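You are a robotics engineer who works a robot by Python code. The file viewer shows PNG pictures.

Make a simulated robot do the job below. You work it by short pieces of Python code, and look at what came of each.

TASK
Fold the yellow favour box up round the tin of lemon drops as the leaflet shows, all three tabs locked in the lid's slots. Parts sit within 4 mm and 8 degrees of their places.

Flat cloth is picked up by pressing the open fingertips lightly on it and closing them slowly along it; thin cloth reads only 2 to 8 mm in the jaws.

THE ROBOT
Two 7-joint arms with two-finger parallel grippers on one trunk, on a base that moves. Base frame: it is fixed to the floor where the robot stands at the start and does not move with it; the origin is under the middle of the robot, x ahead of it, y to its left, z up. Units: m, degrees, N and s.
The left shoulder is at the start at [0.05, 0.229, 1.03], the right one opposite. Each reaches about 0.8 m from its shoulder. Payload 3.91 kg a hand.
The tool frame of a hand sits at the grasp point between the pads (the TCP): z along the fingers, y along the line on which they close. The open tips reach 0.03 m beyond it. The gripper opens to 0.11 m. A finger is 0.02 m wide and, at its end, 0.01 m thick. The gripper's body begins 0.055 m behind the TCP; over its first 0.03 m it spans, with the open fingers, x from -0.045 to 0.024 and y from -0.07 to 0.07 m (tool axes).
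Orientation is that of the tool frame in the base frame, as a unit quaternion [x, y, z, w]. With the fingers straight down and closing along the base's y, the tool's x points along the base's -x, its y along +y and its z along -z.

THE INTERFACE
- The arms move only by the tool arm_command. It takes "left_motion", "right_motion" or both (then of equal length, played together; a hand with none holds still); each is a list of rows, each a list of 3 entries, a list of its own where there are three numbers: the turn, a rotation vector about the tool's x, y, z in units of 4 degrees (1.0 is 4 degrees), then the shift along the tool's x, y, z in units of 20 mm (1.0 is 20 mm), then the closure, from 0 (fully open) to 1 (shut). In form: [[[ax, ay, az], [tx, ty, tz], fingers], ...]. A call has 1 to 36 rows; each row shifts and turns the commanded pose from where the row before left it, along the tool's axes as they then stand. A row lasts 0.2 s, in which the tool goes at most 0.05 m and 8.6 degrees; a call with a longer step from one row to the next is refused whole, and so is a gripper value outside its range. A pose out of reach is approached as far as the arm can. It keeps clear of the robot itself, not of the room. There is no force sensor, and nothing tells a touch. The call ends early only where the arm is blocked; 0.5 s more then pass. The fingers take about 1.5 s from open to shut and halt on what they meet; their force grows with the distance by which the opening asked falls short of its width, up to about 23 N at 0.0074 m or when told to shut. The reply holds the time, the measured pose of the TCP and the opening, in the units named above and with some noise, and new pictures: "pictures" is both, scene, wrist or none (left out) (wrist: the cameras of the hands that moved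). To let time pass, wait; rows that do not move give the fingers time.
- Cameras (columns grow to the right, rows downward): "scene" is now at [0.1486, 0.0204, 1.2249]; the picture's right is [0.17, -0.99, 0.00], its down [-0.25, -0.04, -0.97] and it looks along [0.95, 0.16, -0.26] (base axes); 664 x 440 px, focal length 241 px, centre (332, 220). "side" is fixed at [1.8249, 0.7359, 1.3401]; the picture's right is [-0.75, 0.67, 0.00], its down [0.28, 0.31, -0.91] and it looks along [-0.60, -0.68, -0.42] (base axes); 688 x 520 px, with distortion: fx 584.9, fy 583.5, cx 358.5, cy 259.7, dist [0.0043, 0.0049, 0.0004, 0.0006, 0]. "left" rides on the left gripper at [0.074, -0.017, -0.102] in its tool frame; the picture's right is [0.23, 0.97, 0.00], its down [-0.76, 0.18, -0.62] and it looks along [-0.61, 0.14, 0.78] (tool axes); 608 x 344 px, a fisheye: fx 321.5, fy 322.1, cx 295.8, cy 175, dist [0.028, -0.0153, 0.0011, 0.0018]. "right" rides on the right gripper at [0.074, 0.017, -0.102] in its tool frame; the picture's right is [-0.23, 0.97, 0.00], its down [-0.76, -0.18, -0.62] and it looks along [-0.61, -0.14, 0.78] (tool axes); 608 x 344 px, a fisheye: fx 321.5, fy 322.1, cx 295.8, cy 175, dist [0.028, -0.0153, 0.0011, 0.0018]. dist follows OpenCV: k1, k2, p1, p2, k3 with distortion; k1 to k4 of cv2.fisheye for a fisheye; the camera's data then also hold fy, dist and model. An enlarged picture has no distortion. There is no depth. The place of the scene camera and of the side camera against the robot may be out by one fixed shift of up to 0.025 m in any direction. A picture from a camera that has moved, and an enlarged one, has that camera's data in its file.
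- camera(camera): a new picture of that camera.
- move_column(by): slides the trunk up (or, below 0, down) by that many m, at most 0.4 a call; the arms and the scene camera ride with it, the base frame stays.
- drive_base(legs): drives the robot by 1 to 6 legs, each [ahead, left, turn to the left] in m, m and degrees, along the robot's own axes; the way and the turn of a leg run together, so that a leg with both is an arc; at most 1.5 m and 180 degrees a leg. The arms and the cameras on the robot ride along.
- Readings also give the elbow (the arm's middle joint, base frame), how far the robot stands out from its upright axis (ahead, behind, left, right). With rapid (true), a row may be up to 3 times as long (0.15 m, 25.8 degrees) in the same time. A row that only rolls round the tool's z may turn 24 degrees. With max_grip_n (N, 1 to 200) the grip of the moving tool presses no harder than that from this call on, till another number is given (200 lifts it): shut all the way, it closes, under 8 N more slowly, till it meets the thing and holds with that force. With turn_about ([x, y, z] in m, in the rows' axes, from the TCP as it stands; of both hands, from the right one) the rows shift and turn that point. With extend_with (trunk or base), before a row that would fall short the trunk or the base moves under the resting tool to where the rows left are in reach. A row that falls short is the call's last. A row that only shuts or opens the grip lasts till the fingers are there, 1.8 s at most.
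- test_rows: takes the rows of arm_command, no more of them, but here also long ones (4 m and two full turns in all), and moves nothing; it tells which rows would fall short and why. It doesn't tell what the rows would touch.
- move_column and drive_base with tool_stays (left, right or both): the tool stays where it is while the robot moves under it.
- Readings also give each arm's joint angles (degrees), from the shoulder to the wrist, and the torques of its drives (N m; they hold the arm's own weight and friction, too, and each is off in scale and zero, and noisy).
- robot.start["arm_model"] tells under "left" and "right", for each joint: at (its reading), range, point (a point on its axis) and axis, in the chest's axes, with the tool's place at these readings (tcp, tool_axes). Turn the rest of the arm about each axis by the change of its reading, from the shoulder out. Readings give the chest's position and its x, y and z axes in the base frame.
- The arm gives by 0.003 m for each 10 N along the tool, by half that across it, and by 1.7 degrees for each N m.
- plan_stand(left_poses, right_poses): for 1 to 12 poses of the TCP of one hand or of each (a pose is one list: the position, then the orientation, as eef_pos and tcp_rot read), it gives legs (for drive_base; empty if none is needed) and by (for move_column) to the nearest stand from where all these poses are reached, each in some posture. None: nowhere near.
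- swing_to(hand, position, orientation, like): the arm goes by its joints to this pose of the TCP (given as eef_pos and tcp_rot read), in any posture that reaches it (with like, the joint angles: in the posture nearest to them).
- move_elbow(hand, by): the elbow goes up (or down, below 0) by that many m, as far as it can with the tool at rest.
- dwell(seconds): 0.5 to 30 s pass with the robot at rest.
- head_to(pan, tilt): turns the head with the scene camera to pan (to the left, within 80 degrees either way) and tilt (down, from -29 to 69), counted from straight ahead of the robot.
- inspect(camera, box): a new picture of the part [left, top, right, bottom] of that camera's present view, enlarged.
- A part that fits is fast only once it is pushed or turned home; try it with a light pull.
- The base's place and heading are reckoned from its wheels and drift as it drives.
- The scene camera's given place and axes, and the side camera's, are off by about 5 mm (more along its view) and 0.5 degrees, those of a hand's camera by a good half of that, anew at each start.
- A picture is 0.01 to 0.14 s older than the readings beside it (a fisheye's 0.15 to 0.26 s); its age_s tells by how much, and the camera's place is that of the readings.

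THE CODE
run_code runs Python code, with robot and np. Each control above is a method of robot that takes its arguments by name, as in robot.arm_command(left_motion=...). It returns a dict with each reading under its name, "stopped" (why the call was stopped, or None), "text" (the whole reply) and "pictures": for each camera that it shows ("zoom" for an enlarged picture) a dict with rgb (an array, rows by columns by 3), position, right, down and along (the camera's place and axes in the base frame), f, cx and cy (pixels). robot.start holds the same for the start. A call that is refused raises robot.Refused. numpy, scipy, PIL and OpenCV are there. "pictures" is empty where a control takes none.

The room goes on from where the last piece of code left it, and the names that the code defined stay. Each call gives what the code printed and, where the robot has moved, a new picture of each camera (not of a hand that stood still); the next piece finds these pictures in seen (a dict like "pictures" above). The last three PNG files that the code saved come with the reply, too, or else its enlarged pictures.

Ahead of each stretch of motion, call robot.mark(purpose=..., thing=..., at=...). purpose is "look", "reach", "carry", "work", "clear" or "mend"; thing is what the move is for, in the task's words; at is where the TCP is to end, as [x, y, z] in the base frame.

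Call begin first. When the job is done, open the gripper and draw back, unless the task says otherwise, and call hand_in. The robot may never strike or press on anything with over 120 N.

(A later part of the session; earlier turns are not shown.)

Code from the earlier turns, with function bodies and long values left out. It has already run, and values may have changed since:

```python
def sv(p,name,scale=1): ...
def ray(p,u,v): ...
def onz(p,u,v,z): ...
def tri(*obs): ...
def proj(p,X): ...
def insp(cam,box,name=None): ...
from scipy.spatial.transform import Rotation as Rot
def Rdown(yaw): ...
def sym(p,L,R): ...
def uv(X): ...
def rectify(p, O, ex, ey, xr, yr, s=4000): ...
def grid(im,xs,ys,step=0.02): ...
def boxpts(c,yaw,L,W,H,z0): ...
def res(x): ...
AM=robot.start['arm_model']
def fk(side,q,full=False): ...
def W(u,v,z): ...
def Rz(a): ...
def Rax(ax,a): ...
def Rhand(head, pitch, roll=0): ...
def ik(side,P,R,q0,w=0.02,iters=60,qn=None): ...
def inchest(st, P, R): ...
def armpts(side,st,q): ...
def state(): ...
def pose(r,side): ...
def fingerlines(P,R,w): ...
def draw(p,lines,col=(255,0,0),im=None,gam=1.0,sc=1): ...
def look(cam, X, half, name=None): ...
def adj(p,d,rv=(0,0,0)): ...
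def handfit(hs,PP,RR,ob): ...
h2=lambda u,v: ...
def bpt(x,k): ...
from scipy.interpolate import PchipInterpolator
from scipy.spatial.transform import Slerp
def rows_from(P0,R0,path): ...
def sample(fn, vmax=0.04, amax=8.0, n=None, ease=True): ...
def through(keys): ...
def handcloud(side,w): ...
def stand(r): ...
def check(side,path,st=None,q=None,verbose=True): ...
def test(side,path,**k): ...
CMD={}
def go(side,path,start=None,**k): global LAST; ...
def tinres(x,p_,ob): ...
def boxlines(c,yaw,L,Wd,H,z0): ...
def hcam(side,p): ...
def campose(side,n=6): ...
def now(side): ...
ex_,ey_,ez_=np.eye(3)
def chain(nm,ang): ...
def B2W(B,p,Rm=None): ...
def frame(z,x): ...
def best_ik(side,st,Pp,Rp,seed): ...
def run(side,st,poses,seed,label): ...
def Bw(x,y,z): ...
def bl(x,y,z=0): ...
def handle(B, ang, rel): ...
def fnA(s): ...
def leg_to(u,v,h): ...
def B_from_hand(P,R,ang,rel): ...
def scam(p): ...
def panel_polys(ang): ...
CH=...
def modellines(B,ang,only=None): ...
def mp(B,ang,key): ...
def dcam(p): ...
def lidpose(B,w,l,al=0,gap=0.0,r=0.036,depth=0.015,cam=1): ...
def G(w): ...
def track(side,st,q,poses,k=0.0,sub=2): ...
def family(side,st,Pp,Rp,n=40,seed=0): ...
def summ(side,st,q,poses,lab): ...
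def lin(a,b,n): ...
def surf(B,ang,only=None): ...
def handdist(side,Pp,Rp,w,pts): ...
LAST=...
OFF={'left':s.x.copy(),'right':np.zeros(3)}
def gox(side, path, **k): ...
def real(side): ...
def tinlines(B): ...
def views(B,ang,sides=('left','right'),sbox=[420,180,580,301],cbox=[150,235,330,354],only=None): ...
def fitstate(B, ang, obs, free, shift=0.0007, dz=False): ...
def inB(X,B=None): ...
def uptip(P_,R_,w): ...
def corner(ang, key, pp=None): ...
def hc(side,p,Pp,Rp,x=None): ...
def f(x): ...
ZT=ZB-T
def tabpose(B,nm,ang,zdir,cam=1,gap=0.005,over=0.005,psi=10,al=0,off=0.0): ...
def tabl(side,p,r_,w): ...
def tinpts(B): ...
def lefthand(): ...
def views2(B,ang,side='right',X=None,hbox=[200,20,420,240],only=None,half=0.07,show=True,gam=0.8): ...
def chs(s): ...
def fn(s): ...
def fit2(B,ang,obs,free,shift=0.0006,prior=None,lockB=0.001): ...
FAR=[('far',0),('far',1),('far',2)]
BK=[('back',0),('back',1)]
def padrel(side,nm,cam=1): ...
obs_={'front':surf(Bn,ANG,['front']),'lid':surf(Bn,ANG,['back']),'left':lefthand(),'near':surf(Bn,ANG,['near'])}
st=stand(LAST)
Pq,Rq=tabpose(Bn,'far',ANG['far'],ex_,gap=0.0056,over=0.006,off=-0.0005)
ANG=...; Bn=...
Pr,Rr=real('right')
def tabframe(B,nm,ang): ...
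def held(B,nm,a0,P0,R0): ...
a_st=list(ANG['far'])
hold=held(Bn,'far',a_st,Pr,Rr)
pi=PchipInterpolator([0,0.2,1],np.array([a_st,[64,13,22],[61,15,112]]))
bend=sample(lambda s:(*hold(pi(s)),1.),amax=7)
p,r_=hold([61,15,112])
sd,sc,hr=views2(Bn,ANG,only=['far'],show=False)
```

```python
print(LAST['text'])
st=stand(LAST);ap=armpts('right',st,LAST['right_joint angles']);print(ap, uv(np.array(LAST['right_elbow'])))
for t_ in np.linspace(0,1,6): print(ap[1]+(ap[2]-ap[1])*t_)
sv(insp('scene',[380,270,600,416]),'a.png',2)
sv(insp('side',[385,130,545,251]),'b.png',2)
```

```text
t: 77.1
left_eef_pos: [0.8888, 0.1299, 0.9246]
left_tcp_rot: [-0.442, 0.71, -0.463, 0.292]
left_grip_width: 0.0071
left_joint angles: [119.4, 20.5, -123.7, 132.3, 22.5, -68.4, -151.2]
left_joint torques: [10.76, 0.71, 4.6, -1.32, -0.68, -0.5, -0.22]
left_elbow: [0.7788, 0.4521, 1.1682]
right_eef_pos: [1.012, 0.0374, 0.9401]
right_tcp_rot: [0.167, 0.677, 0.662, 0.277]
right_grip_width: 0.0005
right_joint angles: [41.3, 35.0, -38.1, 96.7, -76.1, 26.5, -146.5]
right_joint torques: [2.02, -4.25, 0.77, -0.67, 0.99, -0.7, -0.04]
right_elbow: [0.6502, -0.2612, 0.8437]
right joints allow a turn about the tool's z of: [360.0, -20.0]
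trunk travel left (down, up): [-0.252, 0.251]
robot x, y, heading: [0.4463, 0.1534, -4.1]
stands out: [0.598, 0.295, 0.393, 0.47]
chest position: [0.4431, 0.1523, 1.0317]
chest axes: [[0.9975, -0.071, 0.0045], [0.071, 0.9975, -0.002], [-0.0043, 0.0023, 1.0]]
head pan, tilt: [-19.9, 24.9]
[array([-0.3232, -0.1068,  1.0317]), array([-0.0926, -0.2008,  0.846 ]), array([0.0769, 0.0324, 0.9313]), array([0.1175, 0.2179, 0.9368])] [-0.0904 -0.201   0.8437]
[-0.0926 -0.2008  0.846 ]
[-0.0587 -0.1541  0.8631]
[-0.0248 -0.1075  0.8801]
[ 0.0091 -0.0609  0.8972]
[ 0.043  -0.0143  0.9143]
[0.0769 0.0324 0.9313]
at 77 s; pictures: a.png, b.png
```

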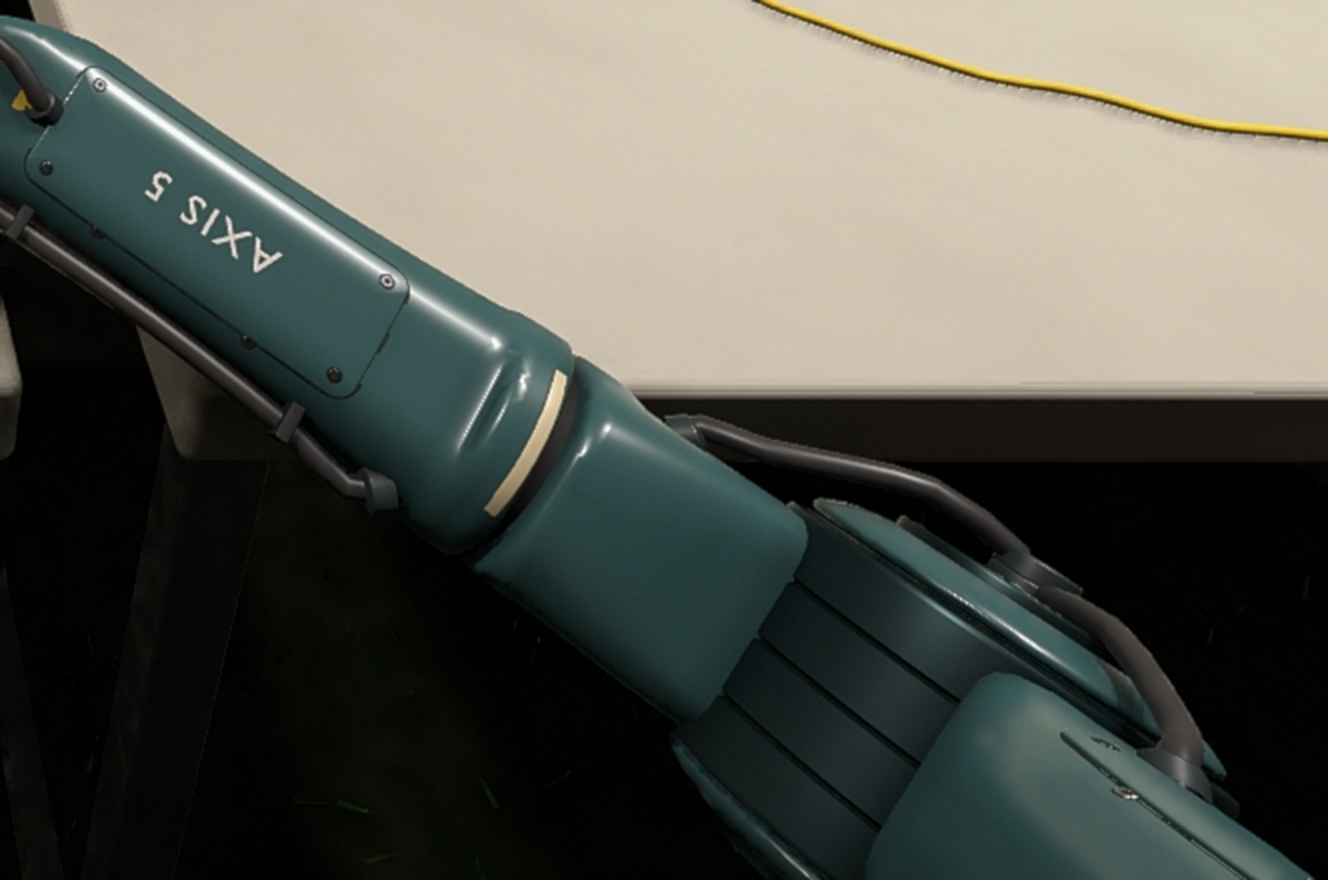

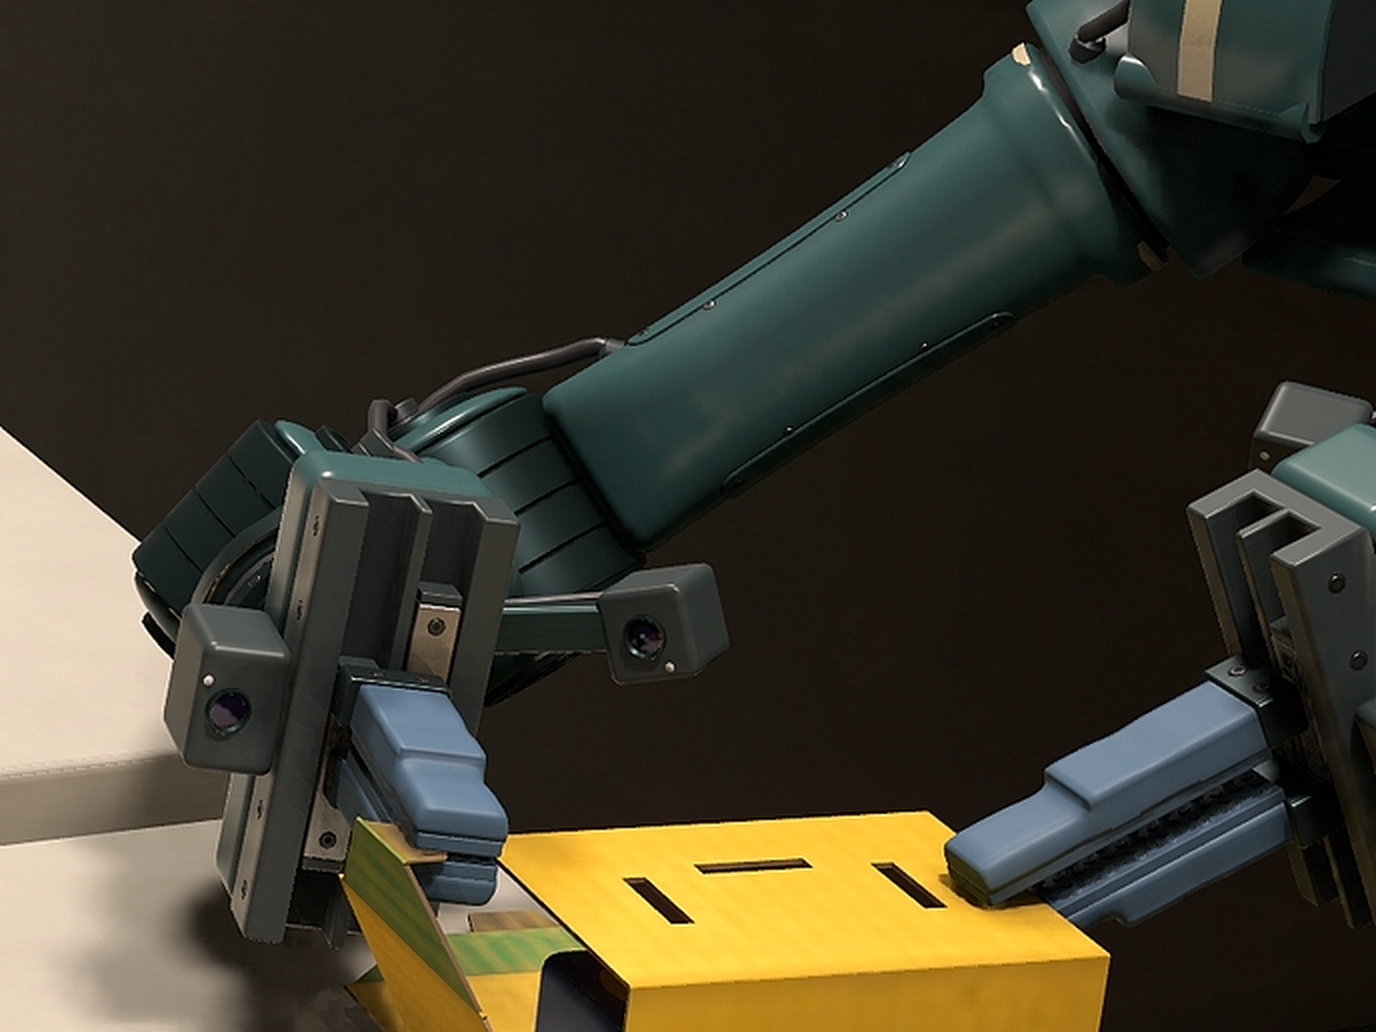

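```python
robot.mark(purpose='mend',thing='right forearm on the table edge',at=list(CMD['right'][0]))
LAST=robot.move_elbow(hand='right',by=0.04);print(LAST['text'])
print(pose(LAST,'right')[0]-CMD['right'][0])
def forearm(side,q,st=None):
    ap=armpts(side,st or stand(LAST),q);P_=np.linspace(ap[1],ap[2],30)
    d=np.where(P_[:,0]>0,P_[:,2]-ZT,np.hypot(P_[:,0],np.maximum(P_[:,2]-ZT,0)));return round(float(d.min())*1000-48,0)
print(forearm('right',LAST['right_joint angles']),forearm('right',[41.3,35.0,-38.1,96.7,-76.1,26.5,-146.5]))
sd,sc,hr=views2(Bn,ANG,only=['far'],show=False)
```

```text
t: 78.0
left_eef_pos: [0.8901, 0.1286, 0.926]
left_tcp_rot: [-0.441, 0.712, -0.462, 0.291]
left_grip_width: 0.0069
left_joint angles: [119.5, 20.5, -123.7, 132.4, 22.6, -68.5, -151.2]
left_joint torques: [9.83, -0.21, 4.17, -2.2, -0.84, -0.51, -0.08]
left_elbow: [0.7785, 0.4506, 1.169]
right_eef_pos: [1.0161, 0.0389, 0.9331]
right_tcp_rot: [0.173, 0.676, 0.663, 0.271]
right_grip_width: 0.0005
right_joint angles: [50.4, 41.7, -53.7, 96.5, -56.5, 16.4, -157.8]
right_joint torques: [8.49, 2.79, 7.39, 3.02, 0.23, 0.02, -0.05]
right_elbow: [0.6614, -0.2881, 0.887]
trunk travel left (down, up): [-0.252, 0.251]
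robot x, y, heading: [0.4466, 0.1534, -4.0]
stands out: [0.601, 0.295, 0.391, 0.497]
chest position: [0.4469, 0.1514, 1.0328]
chest axes: [[0.9975, -0.0704, 0.0001], [0.0704, 0.9975, -0.0001], [-0.0001, 0.0001, 1.0]]
head pan, tilt: [-19.9, 24.9]
[0.0027 0.0013 0.0013]
9.0 -9.0
at 78 s; pictures: scene, right, side, a.png, b.png, c.png
```

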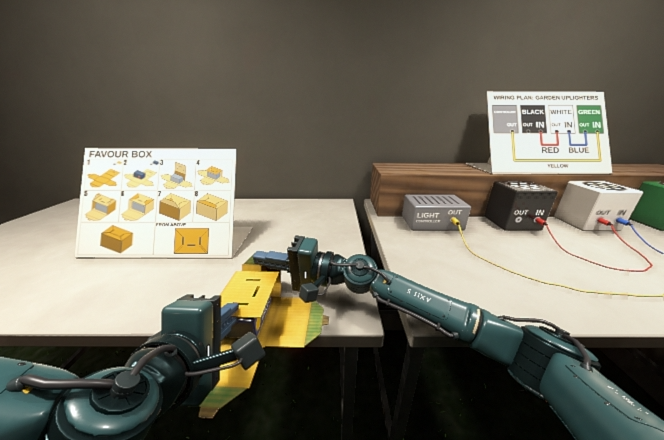

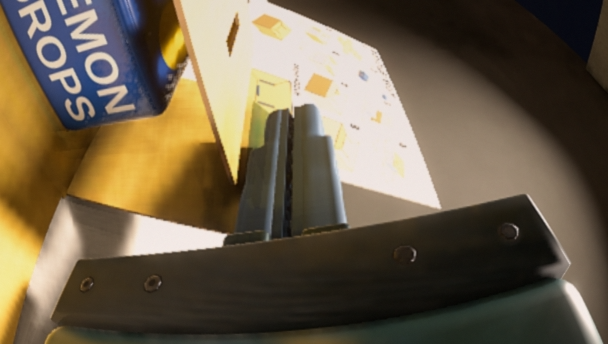

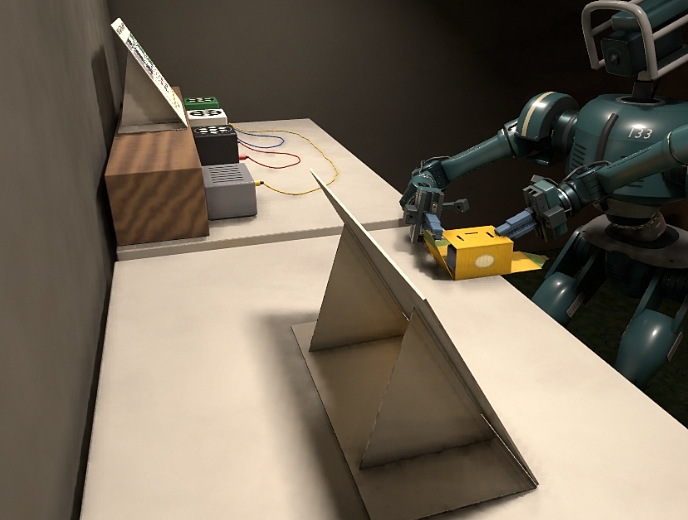

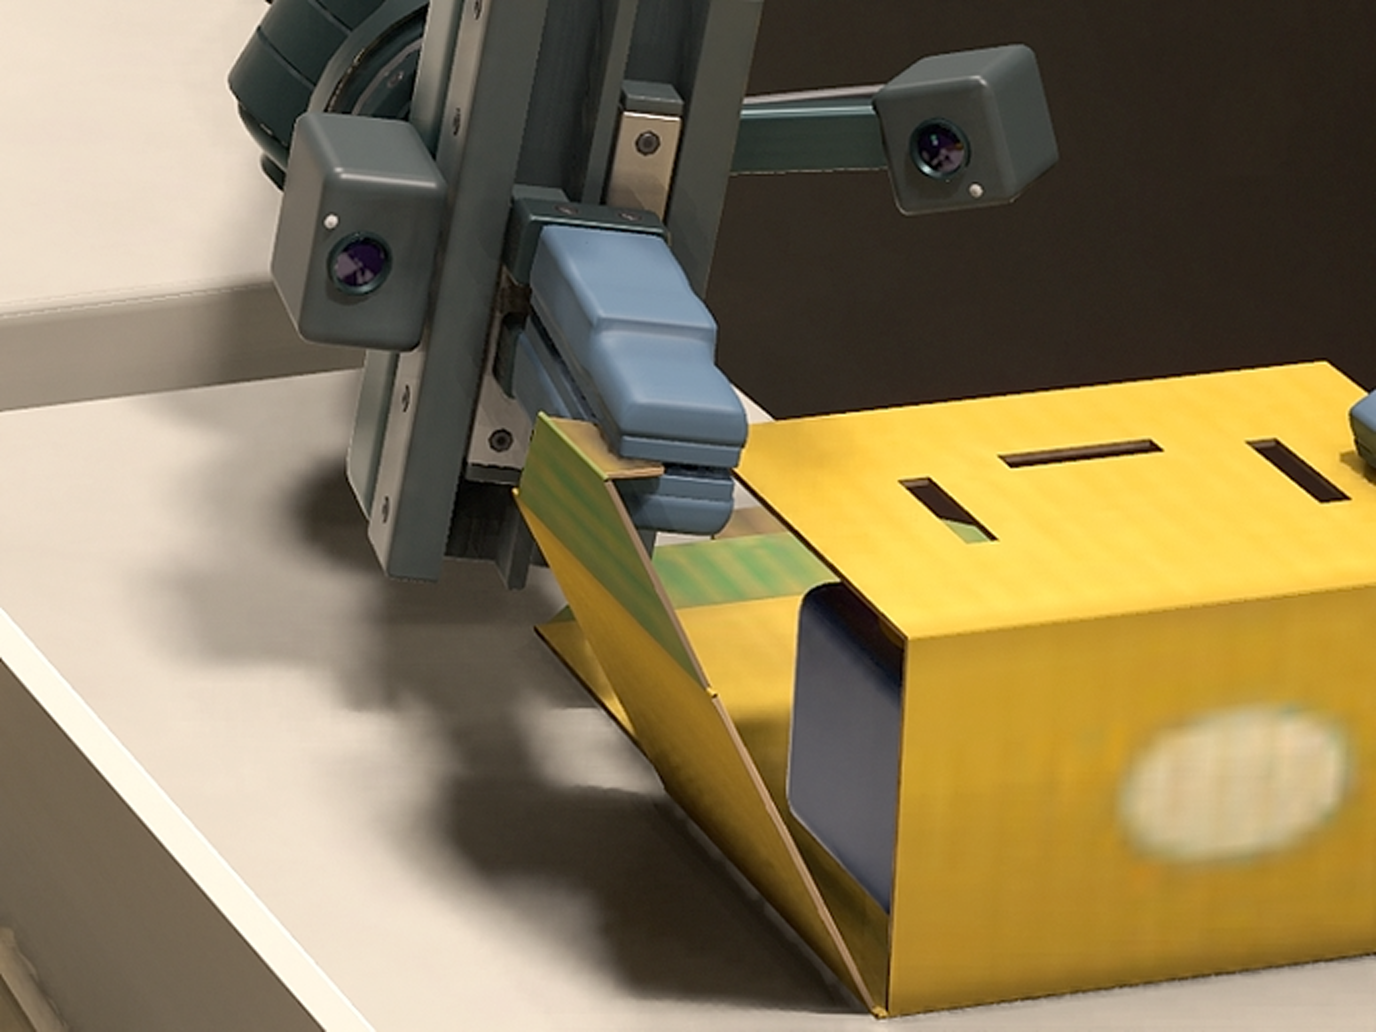

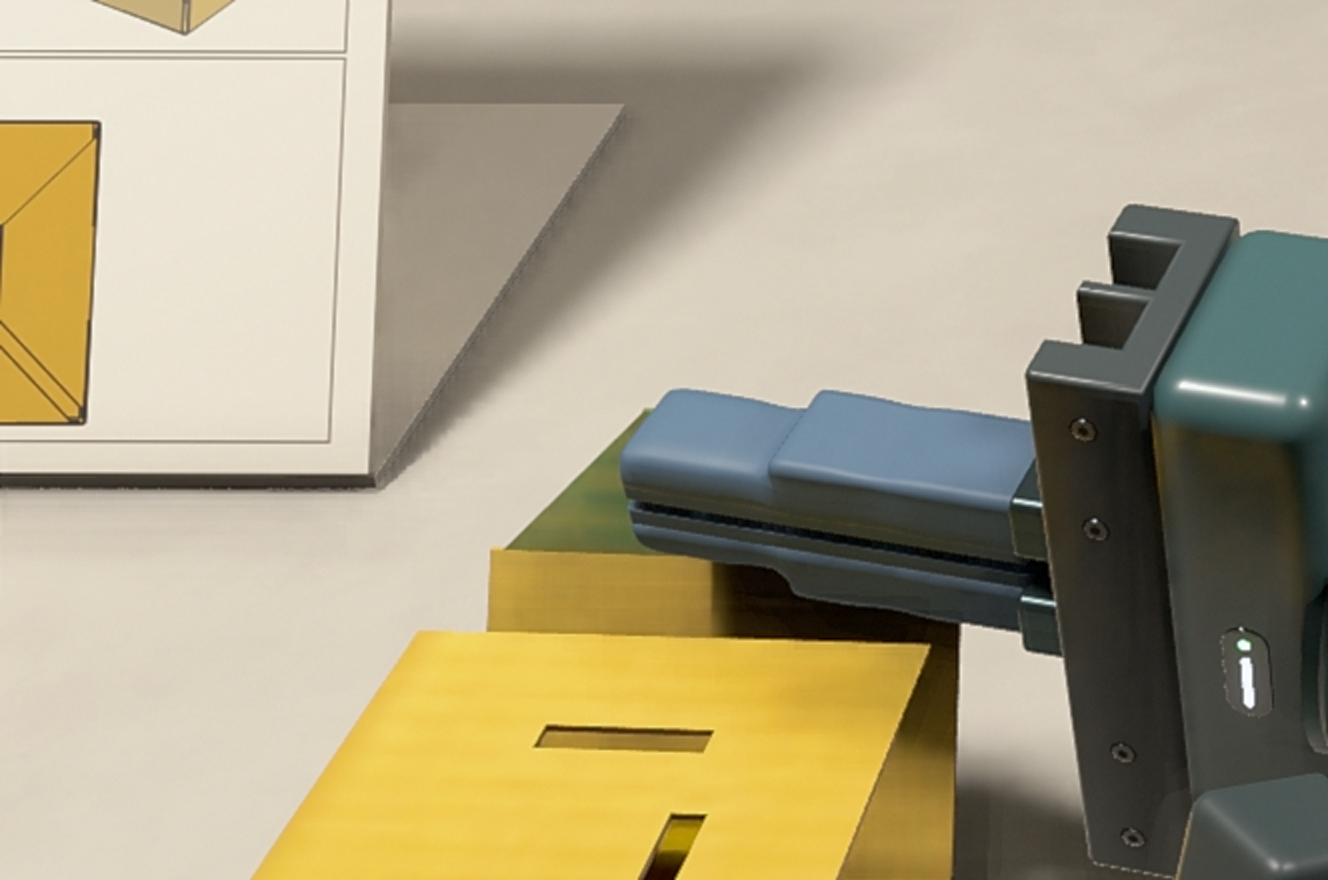

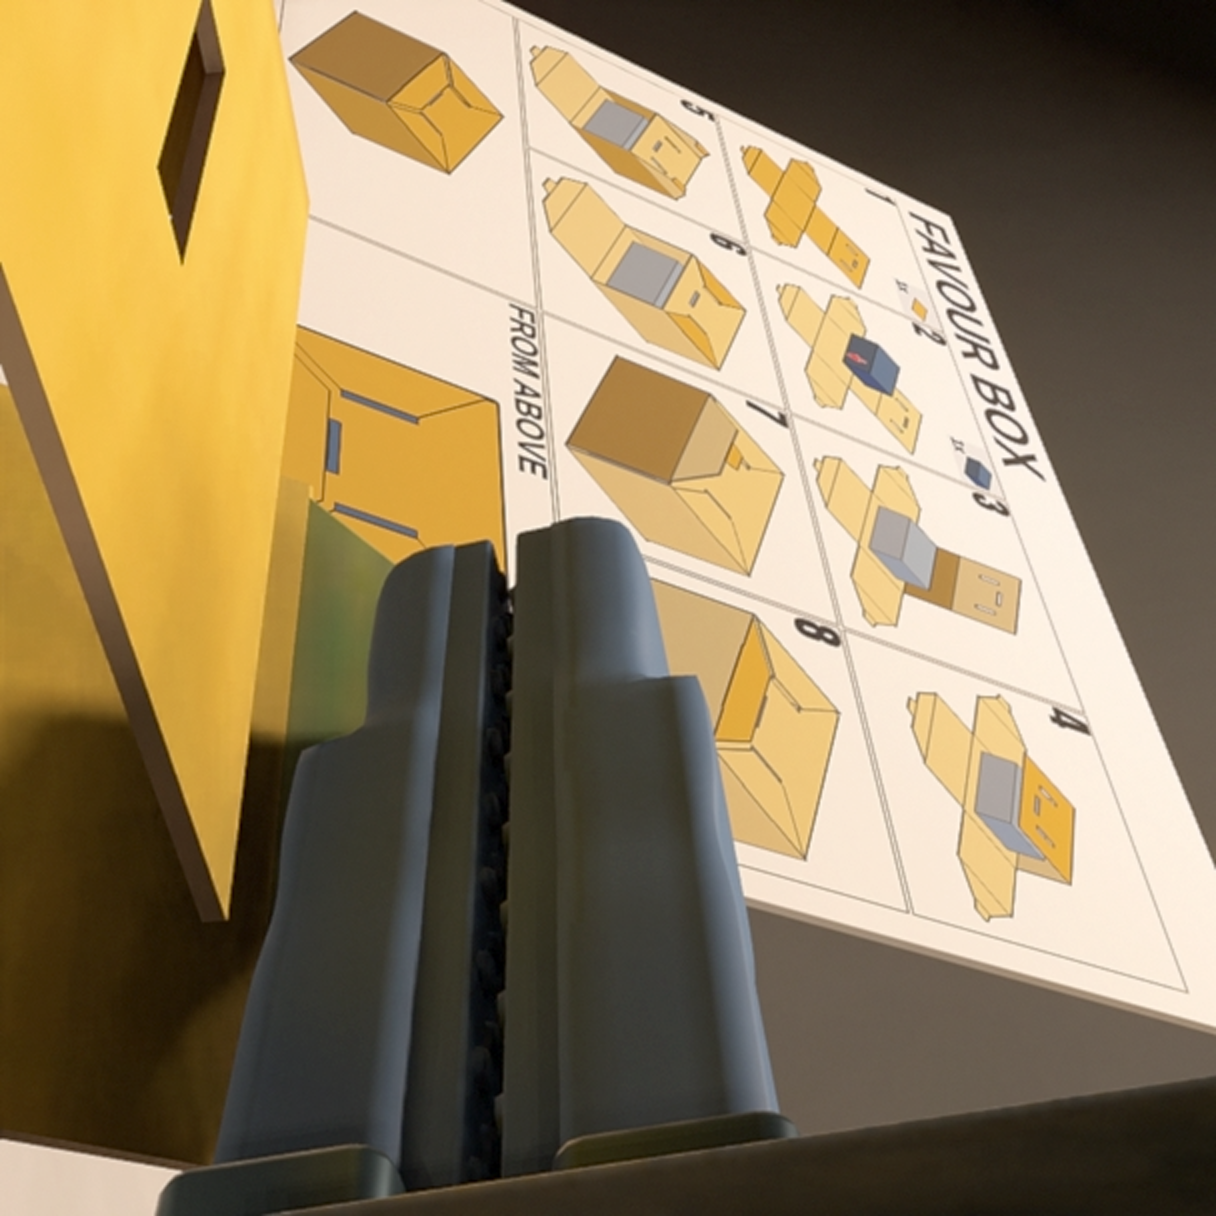

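```python
Bn,ANG=fit2(Bn,ANG,[(sd,{('far0',1,'m'):(714,692),('far0',2,'o'):(515,492),('far1',1,'m'):(604,478),('far1',2,'m'):(541,414),('far2',1,'m'):(662,471),('back1',3,'o'):(906,638),('back1',1,'o'):(1326,362),('base',1):(877,1013),('front0',1):(533,628)}),
  (sc,{('far0',1,'m'):(491,549),('far1',1,'m'):(645,409),('back1',3,'o'):(416,631),('back1',2,'o'):(931,644)})],FAR+BK,lockB=0.01)
padrel('right','far')
```

```text
B [ 0.9535  0.0947  0.8492 63.3401] {'back': [92.2, 87.8], 'front': [0, 0, 0], 'near': [0.5, 0.0, 0.0], 'far': [62.9, 9.2, 117.3]} maxres 1.6 shifts [-0.   0.1 -0.1  0.  -0.1 -0.4]
gap 3.5 off 0.2 along hinge [ 6.3  3.5 -0.4]; hand-tab angle -1.4
at 78 s; pictures: none, as the robot has not moved
```

```python
Pr,Rr=real('right')
hold=held(Bn,'far',ANG['far'],Pr,Rr)
a1=[55,11,88]
path=sample(lambda s:(*hold(np.array(ANG['far'])+(np.array(a1)-np.array(ANG['far']))*s),1.),amax=7)
p,r_,_=path[-1]
obs_={'front':surf(Bn,ANG,['front']),'lid':surf(Bn,ANG,['back']),'left':lefthand(),'far':surf(Bn,{**ANG,'far':a1},['far0','far1'])}
print({k:min(handdist('right',p,r_,0.02,o).items(),key=lambda t:t[1]) for k,o in obs_.items()})
tr=track('right',stand(LAST),LAST['right_joint angles'],[(a-OFF['right'],b) for a,b,c in path]);print([forearm('right',t[0]) for t in tr])
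robot.mark(purpose='work',thing='far side tab of the favour box',at=list(p))
gox('right',path+[(p,r_,1),(p,r_,G(0.02)),(p,r_,G(0.02)),(p,r_,G(0.02))])
ANG['far']=[40,5,60]
sd,sc,hr=views2(Bn,ANG,only=['far'],show=False,X=B2W(Bn,np.array([0,-0.095,0.06])))
```

```text
{'front': ('body', 24.4), 'lid': ('f-', 11.3), 'left': ('body', 104.4), 'far': ('f-', 3.6)}
[12.0, 20.0, 27.0, 34.0, 41.0, 47.0, 50.0]
right rows 11 stopped None t 80.7 P [1.026  0.0325 0.9377] err mm [-1.3 -0.8 -0.7] deg [-0.  0.  0.] w 0.0195 q [64.2, 45.5, -68.6, 94.2, -48.2, 15.8, -122.6]
at 81 s; pictures: scene, right, side, a.png, b.png, c.png
```

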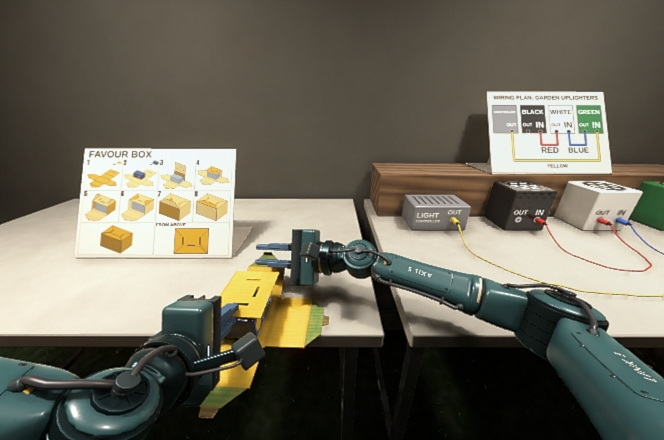

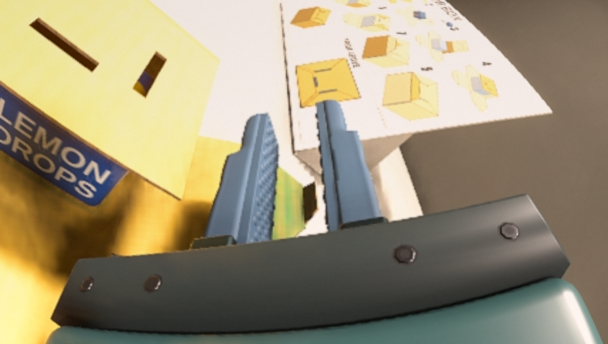

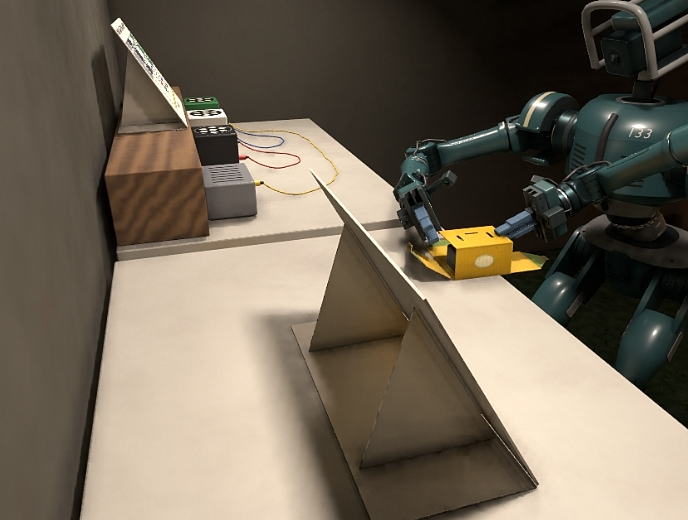

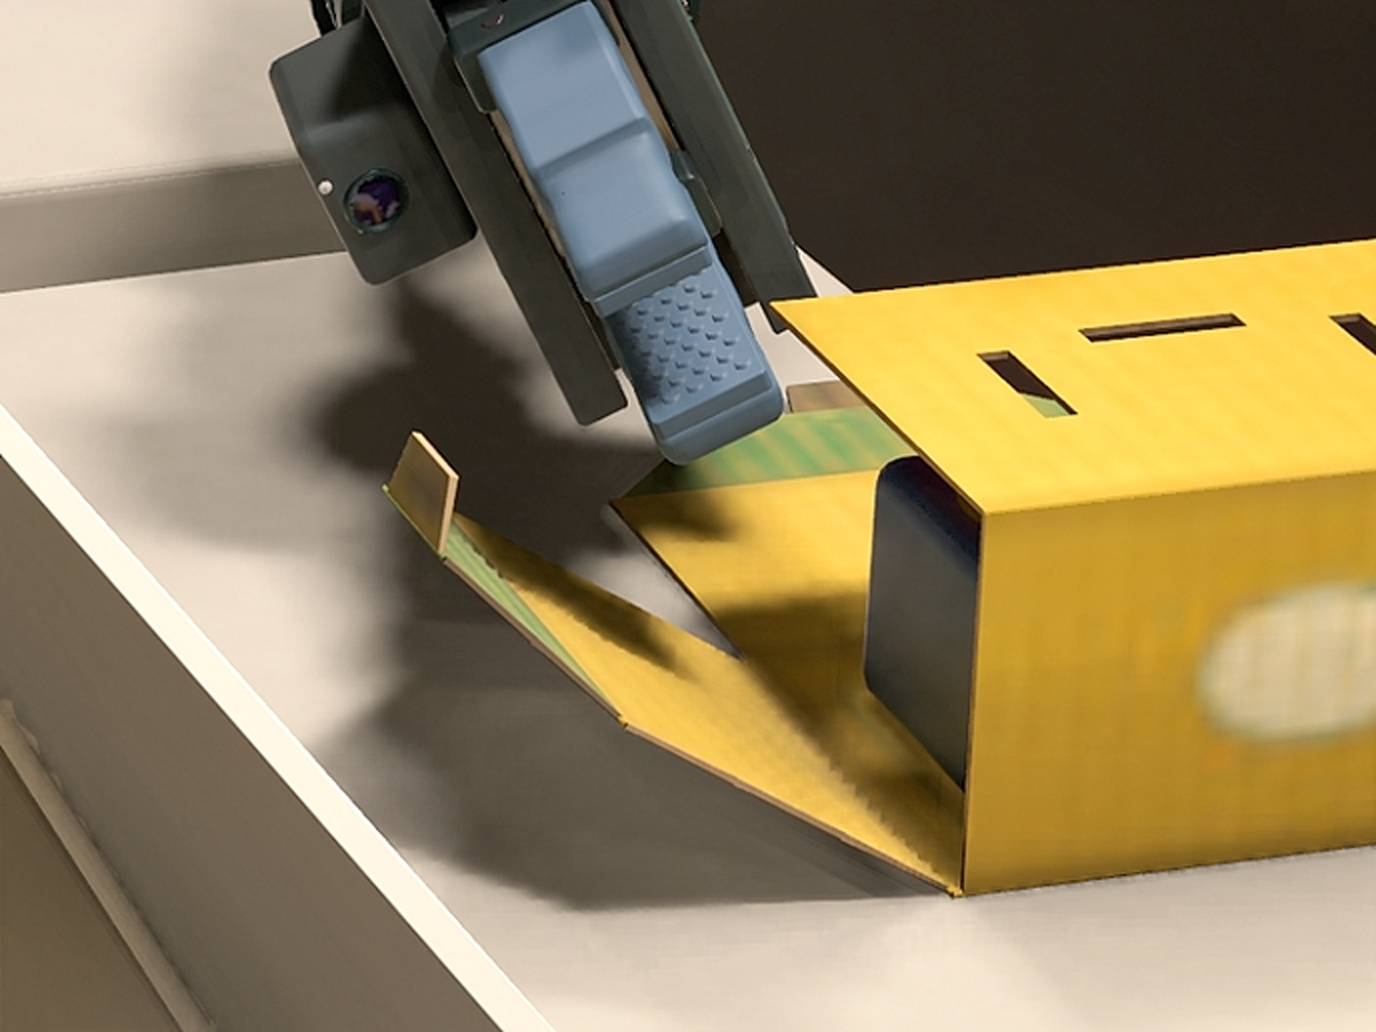

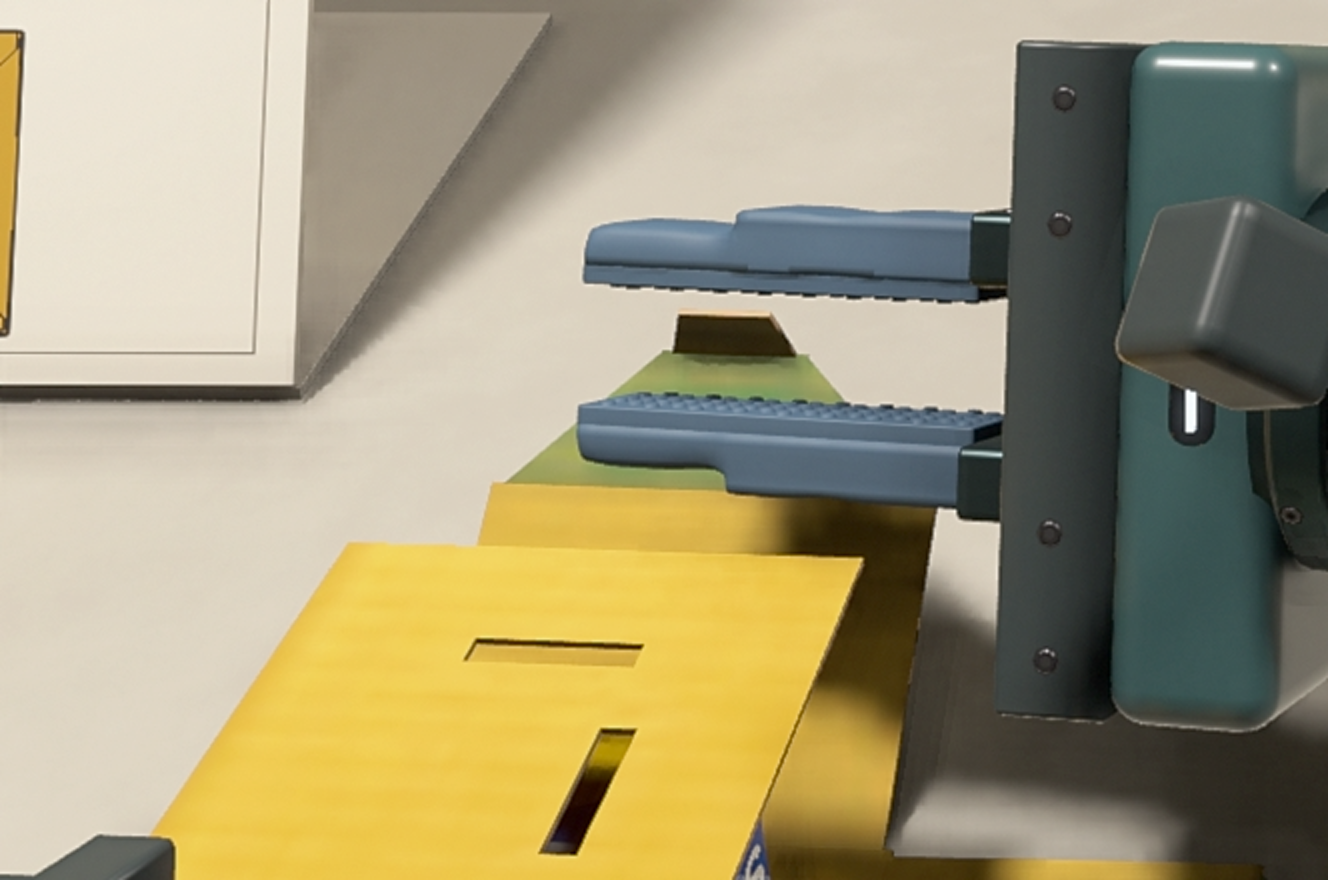

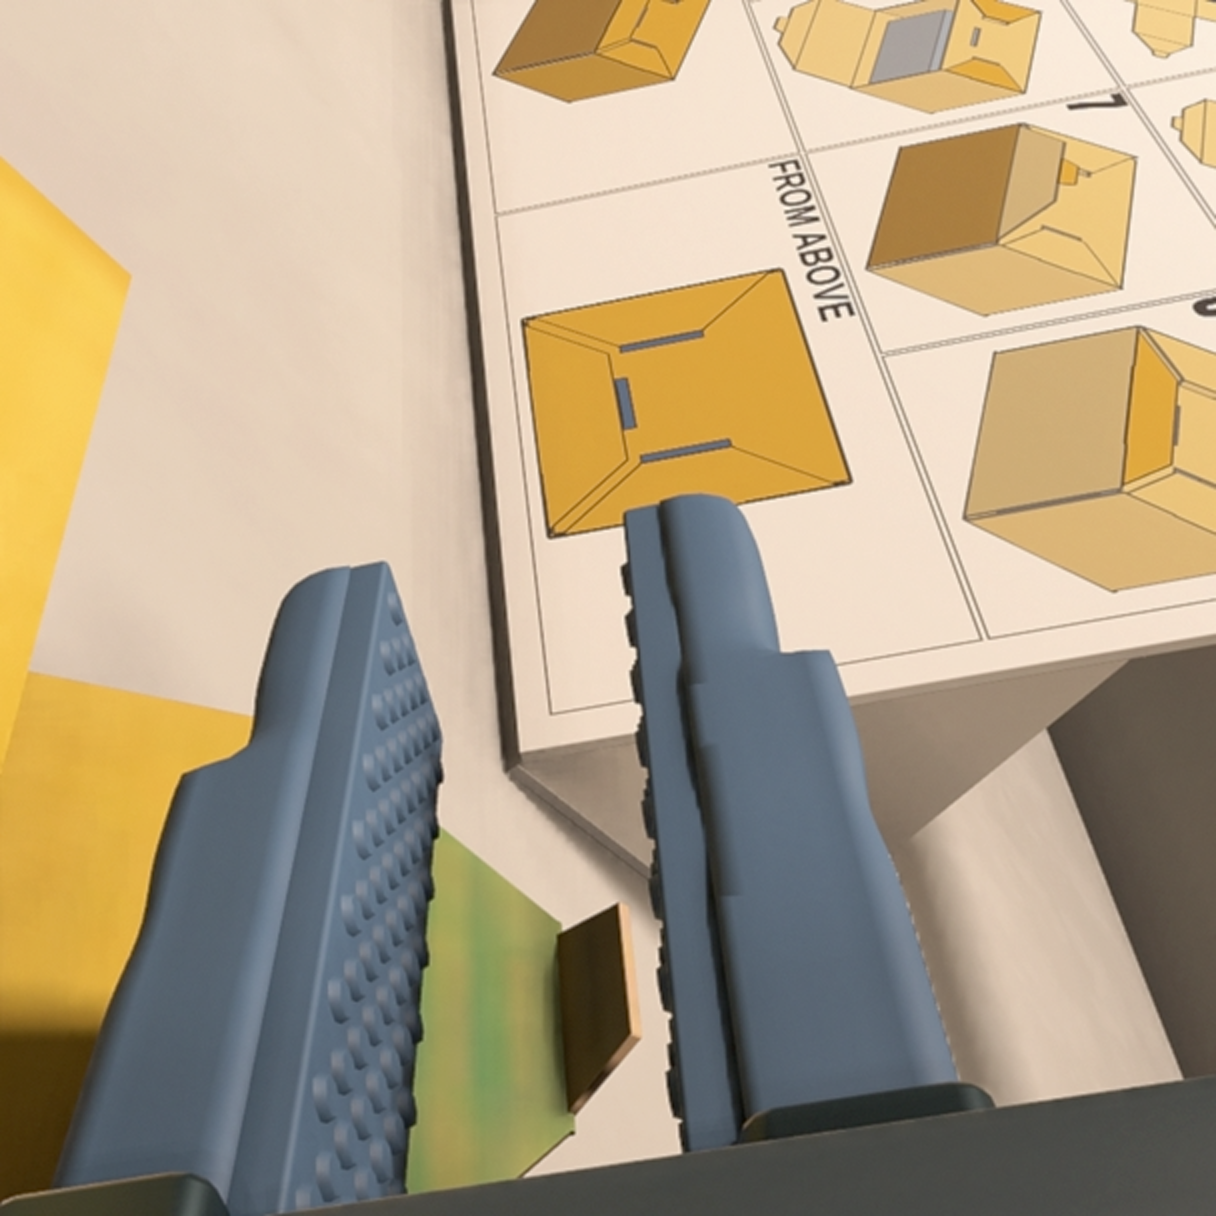

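```python
import inspect as _ins
obs=[(sd,{('far0',1,'m'):(624,722),('far1',1,'m'):(442,555),('far1',2,'m'):(385,487),('far2',1,'m'):(456,476),('far2',2,'m'):(416,433),('back1',2,'o'):(769,301),('back1',3,'o'):(985,515),('base',1):(953,891),('front0',1):(610,502)}),
(sc,{('far0',1,'m'):(492,483),('far1',1,'m'):(665,351),('far1',2,'m'):(807,355),('far2',1,'m'):(679,314),('far2',2,'m'):(772,315),('back1',3,'o'):(348,543),('back1',2,'o'):(864,558)})]
res=fit2(Bn,ANG,obs,FAR+BK)
print(res)
```

```text
B [ 0.9535  0.0942  0.8492 63.0652] {'back': [92.0, 88.0], 'front': [0, 0, 0], 'near': [0.5, 0.0, 0.0], 'far': [33.2, 7.8, 65.3]} maxres 2.2 shifts [-0.2  0.  -0.   0.2  0.1 -0.1]
(array([ 0.9535,  0.0942,  0.8492, 63.0652]), {'back': [np.float64(92.01273130685598), np.float64(87.98189543261581)], 'front': [0, 0, 0], 'near': [np.float64(0.5410314353886241), 0, 0], 'far': [np.float64(33.16207889989794), np.float64(7.840149698112145), np.float64(65.3214829992531)]})
at 81 s; pictures: none, as the robot has not moved
```

```python
Bn,ANG=res
sd,sc,hr=views2(Bn,ANG)
print(real('right'), real('left'))
print(ex_,ey_,ez_)
for nm in ['far']:
    print(chain(nm,ANG[nm]))
```

```text
(array([1.0266, 0.0324, 0.9368]), array([[-0.7033,  0.4102,  0.5806],
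       [ 0.5482, -0.207 ,  0.8103],
       [ 0.4526,  0.8882, -0.0793]])) (array([0.8898, 0.1318, 0.9242]), array([[-0.4414, -0.3593,  0.8222],
       [-0.8973,  0.1838, -0.4014],
       [-0.0069, -0.915 , -0.4035]]))
[1. 0. 0.] [0. 1. 0.] [0. 0. 1.]
([array([-0.    , -0.0607, -0.0006]), array([ 0.    , -0.1175,  0.0365]), array([ 0.    , -0.1379,  0.0543]), array([ 0.    , -0.1346,  0.0656])], [array([ 0.    , -0.8371,  0.547 ]), array([ 0.    , -0.7547,  0.6561]), array([0.    , 0.2811, 0.9597])])
at 81 s; pictures: a.png, b.png, c.png
```

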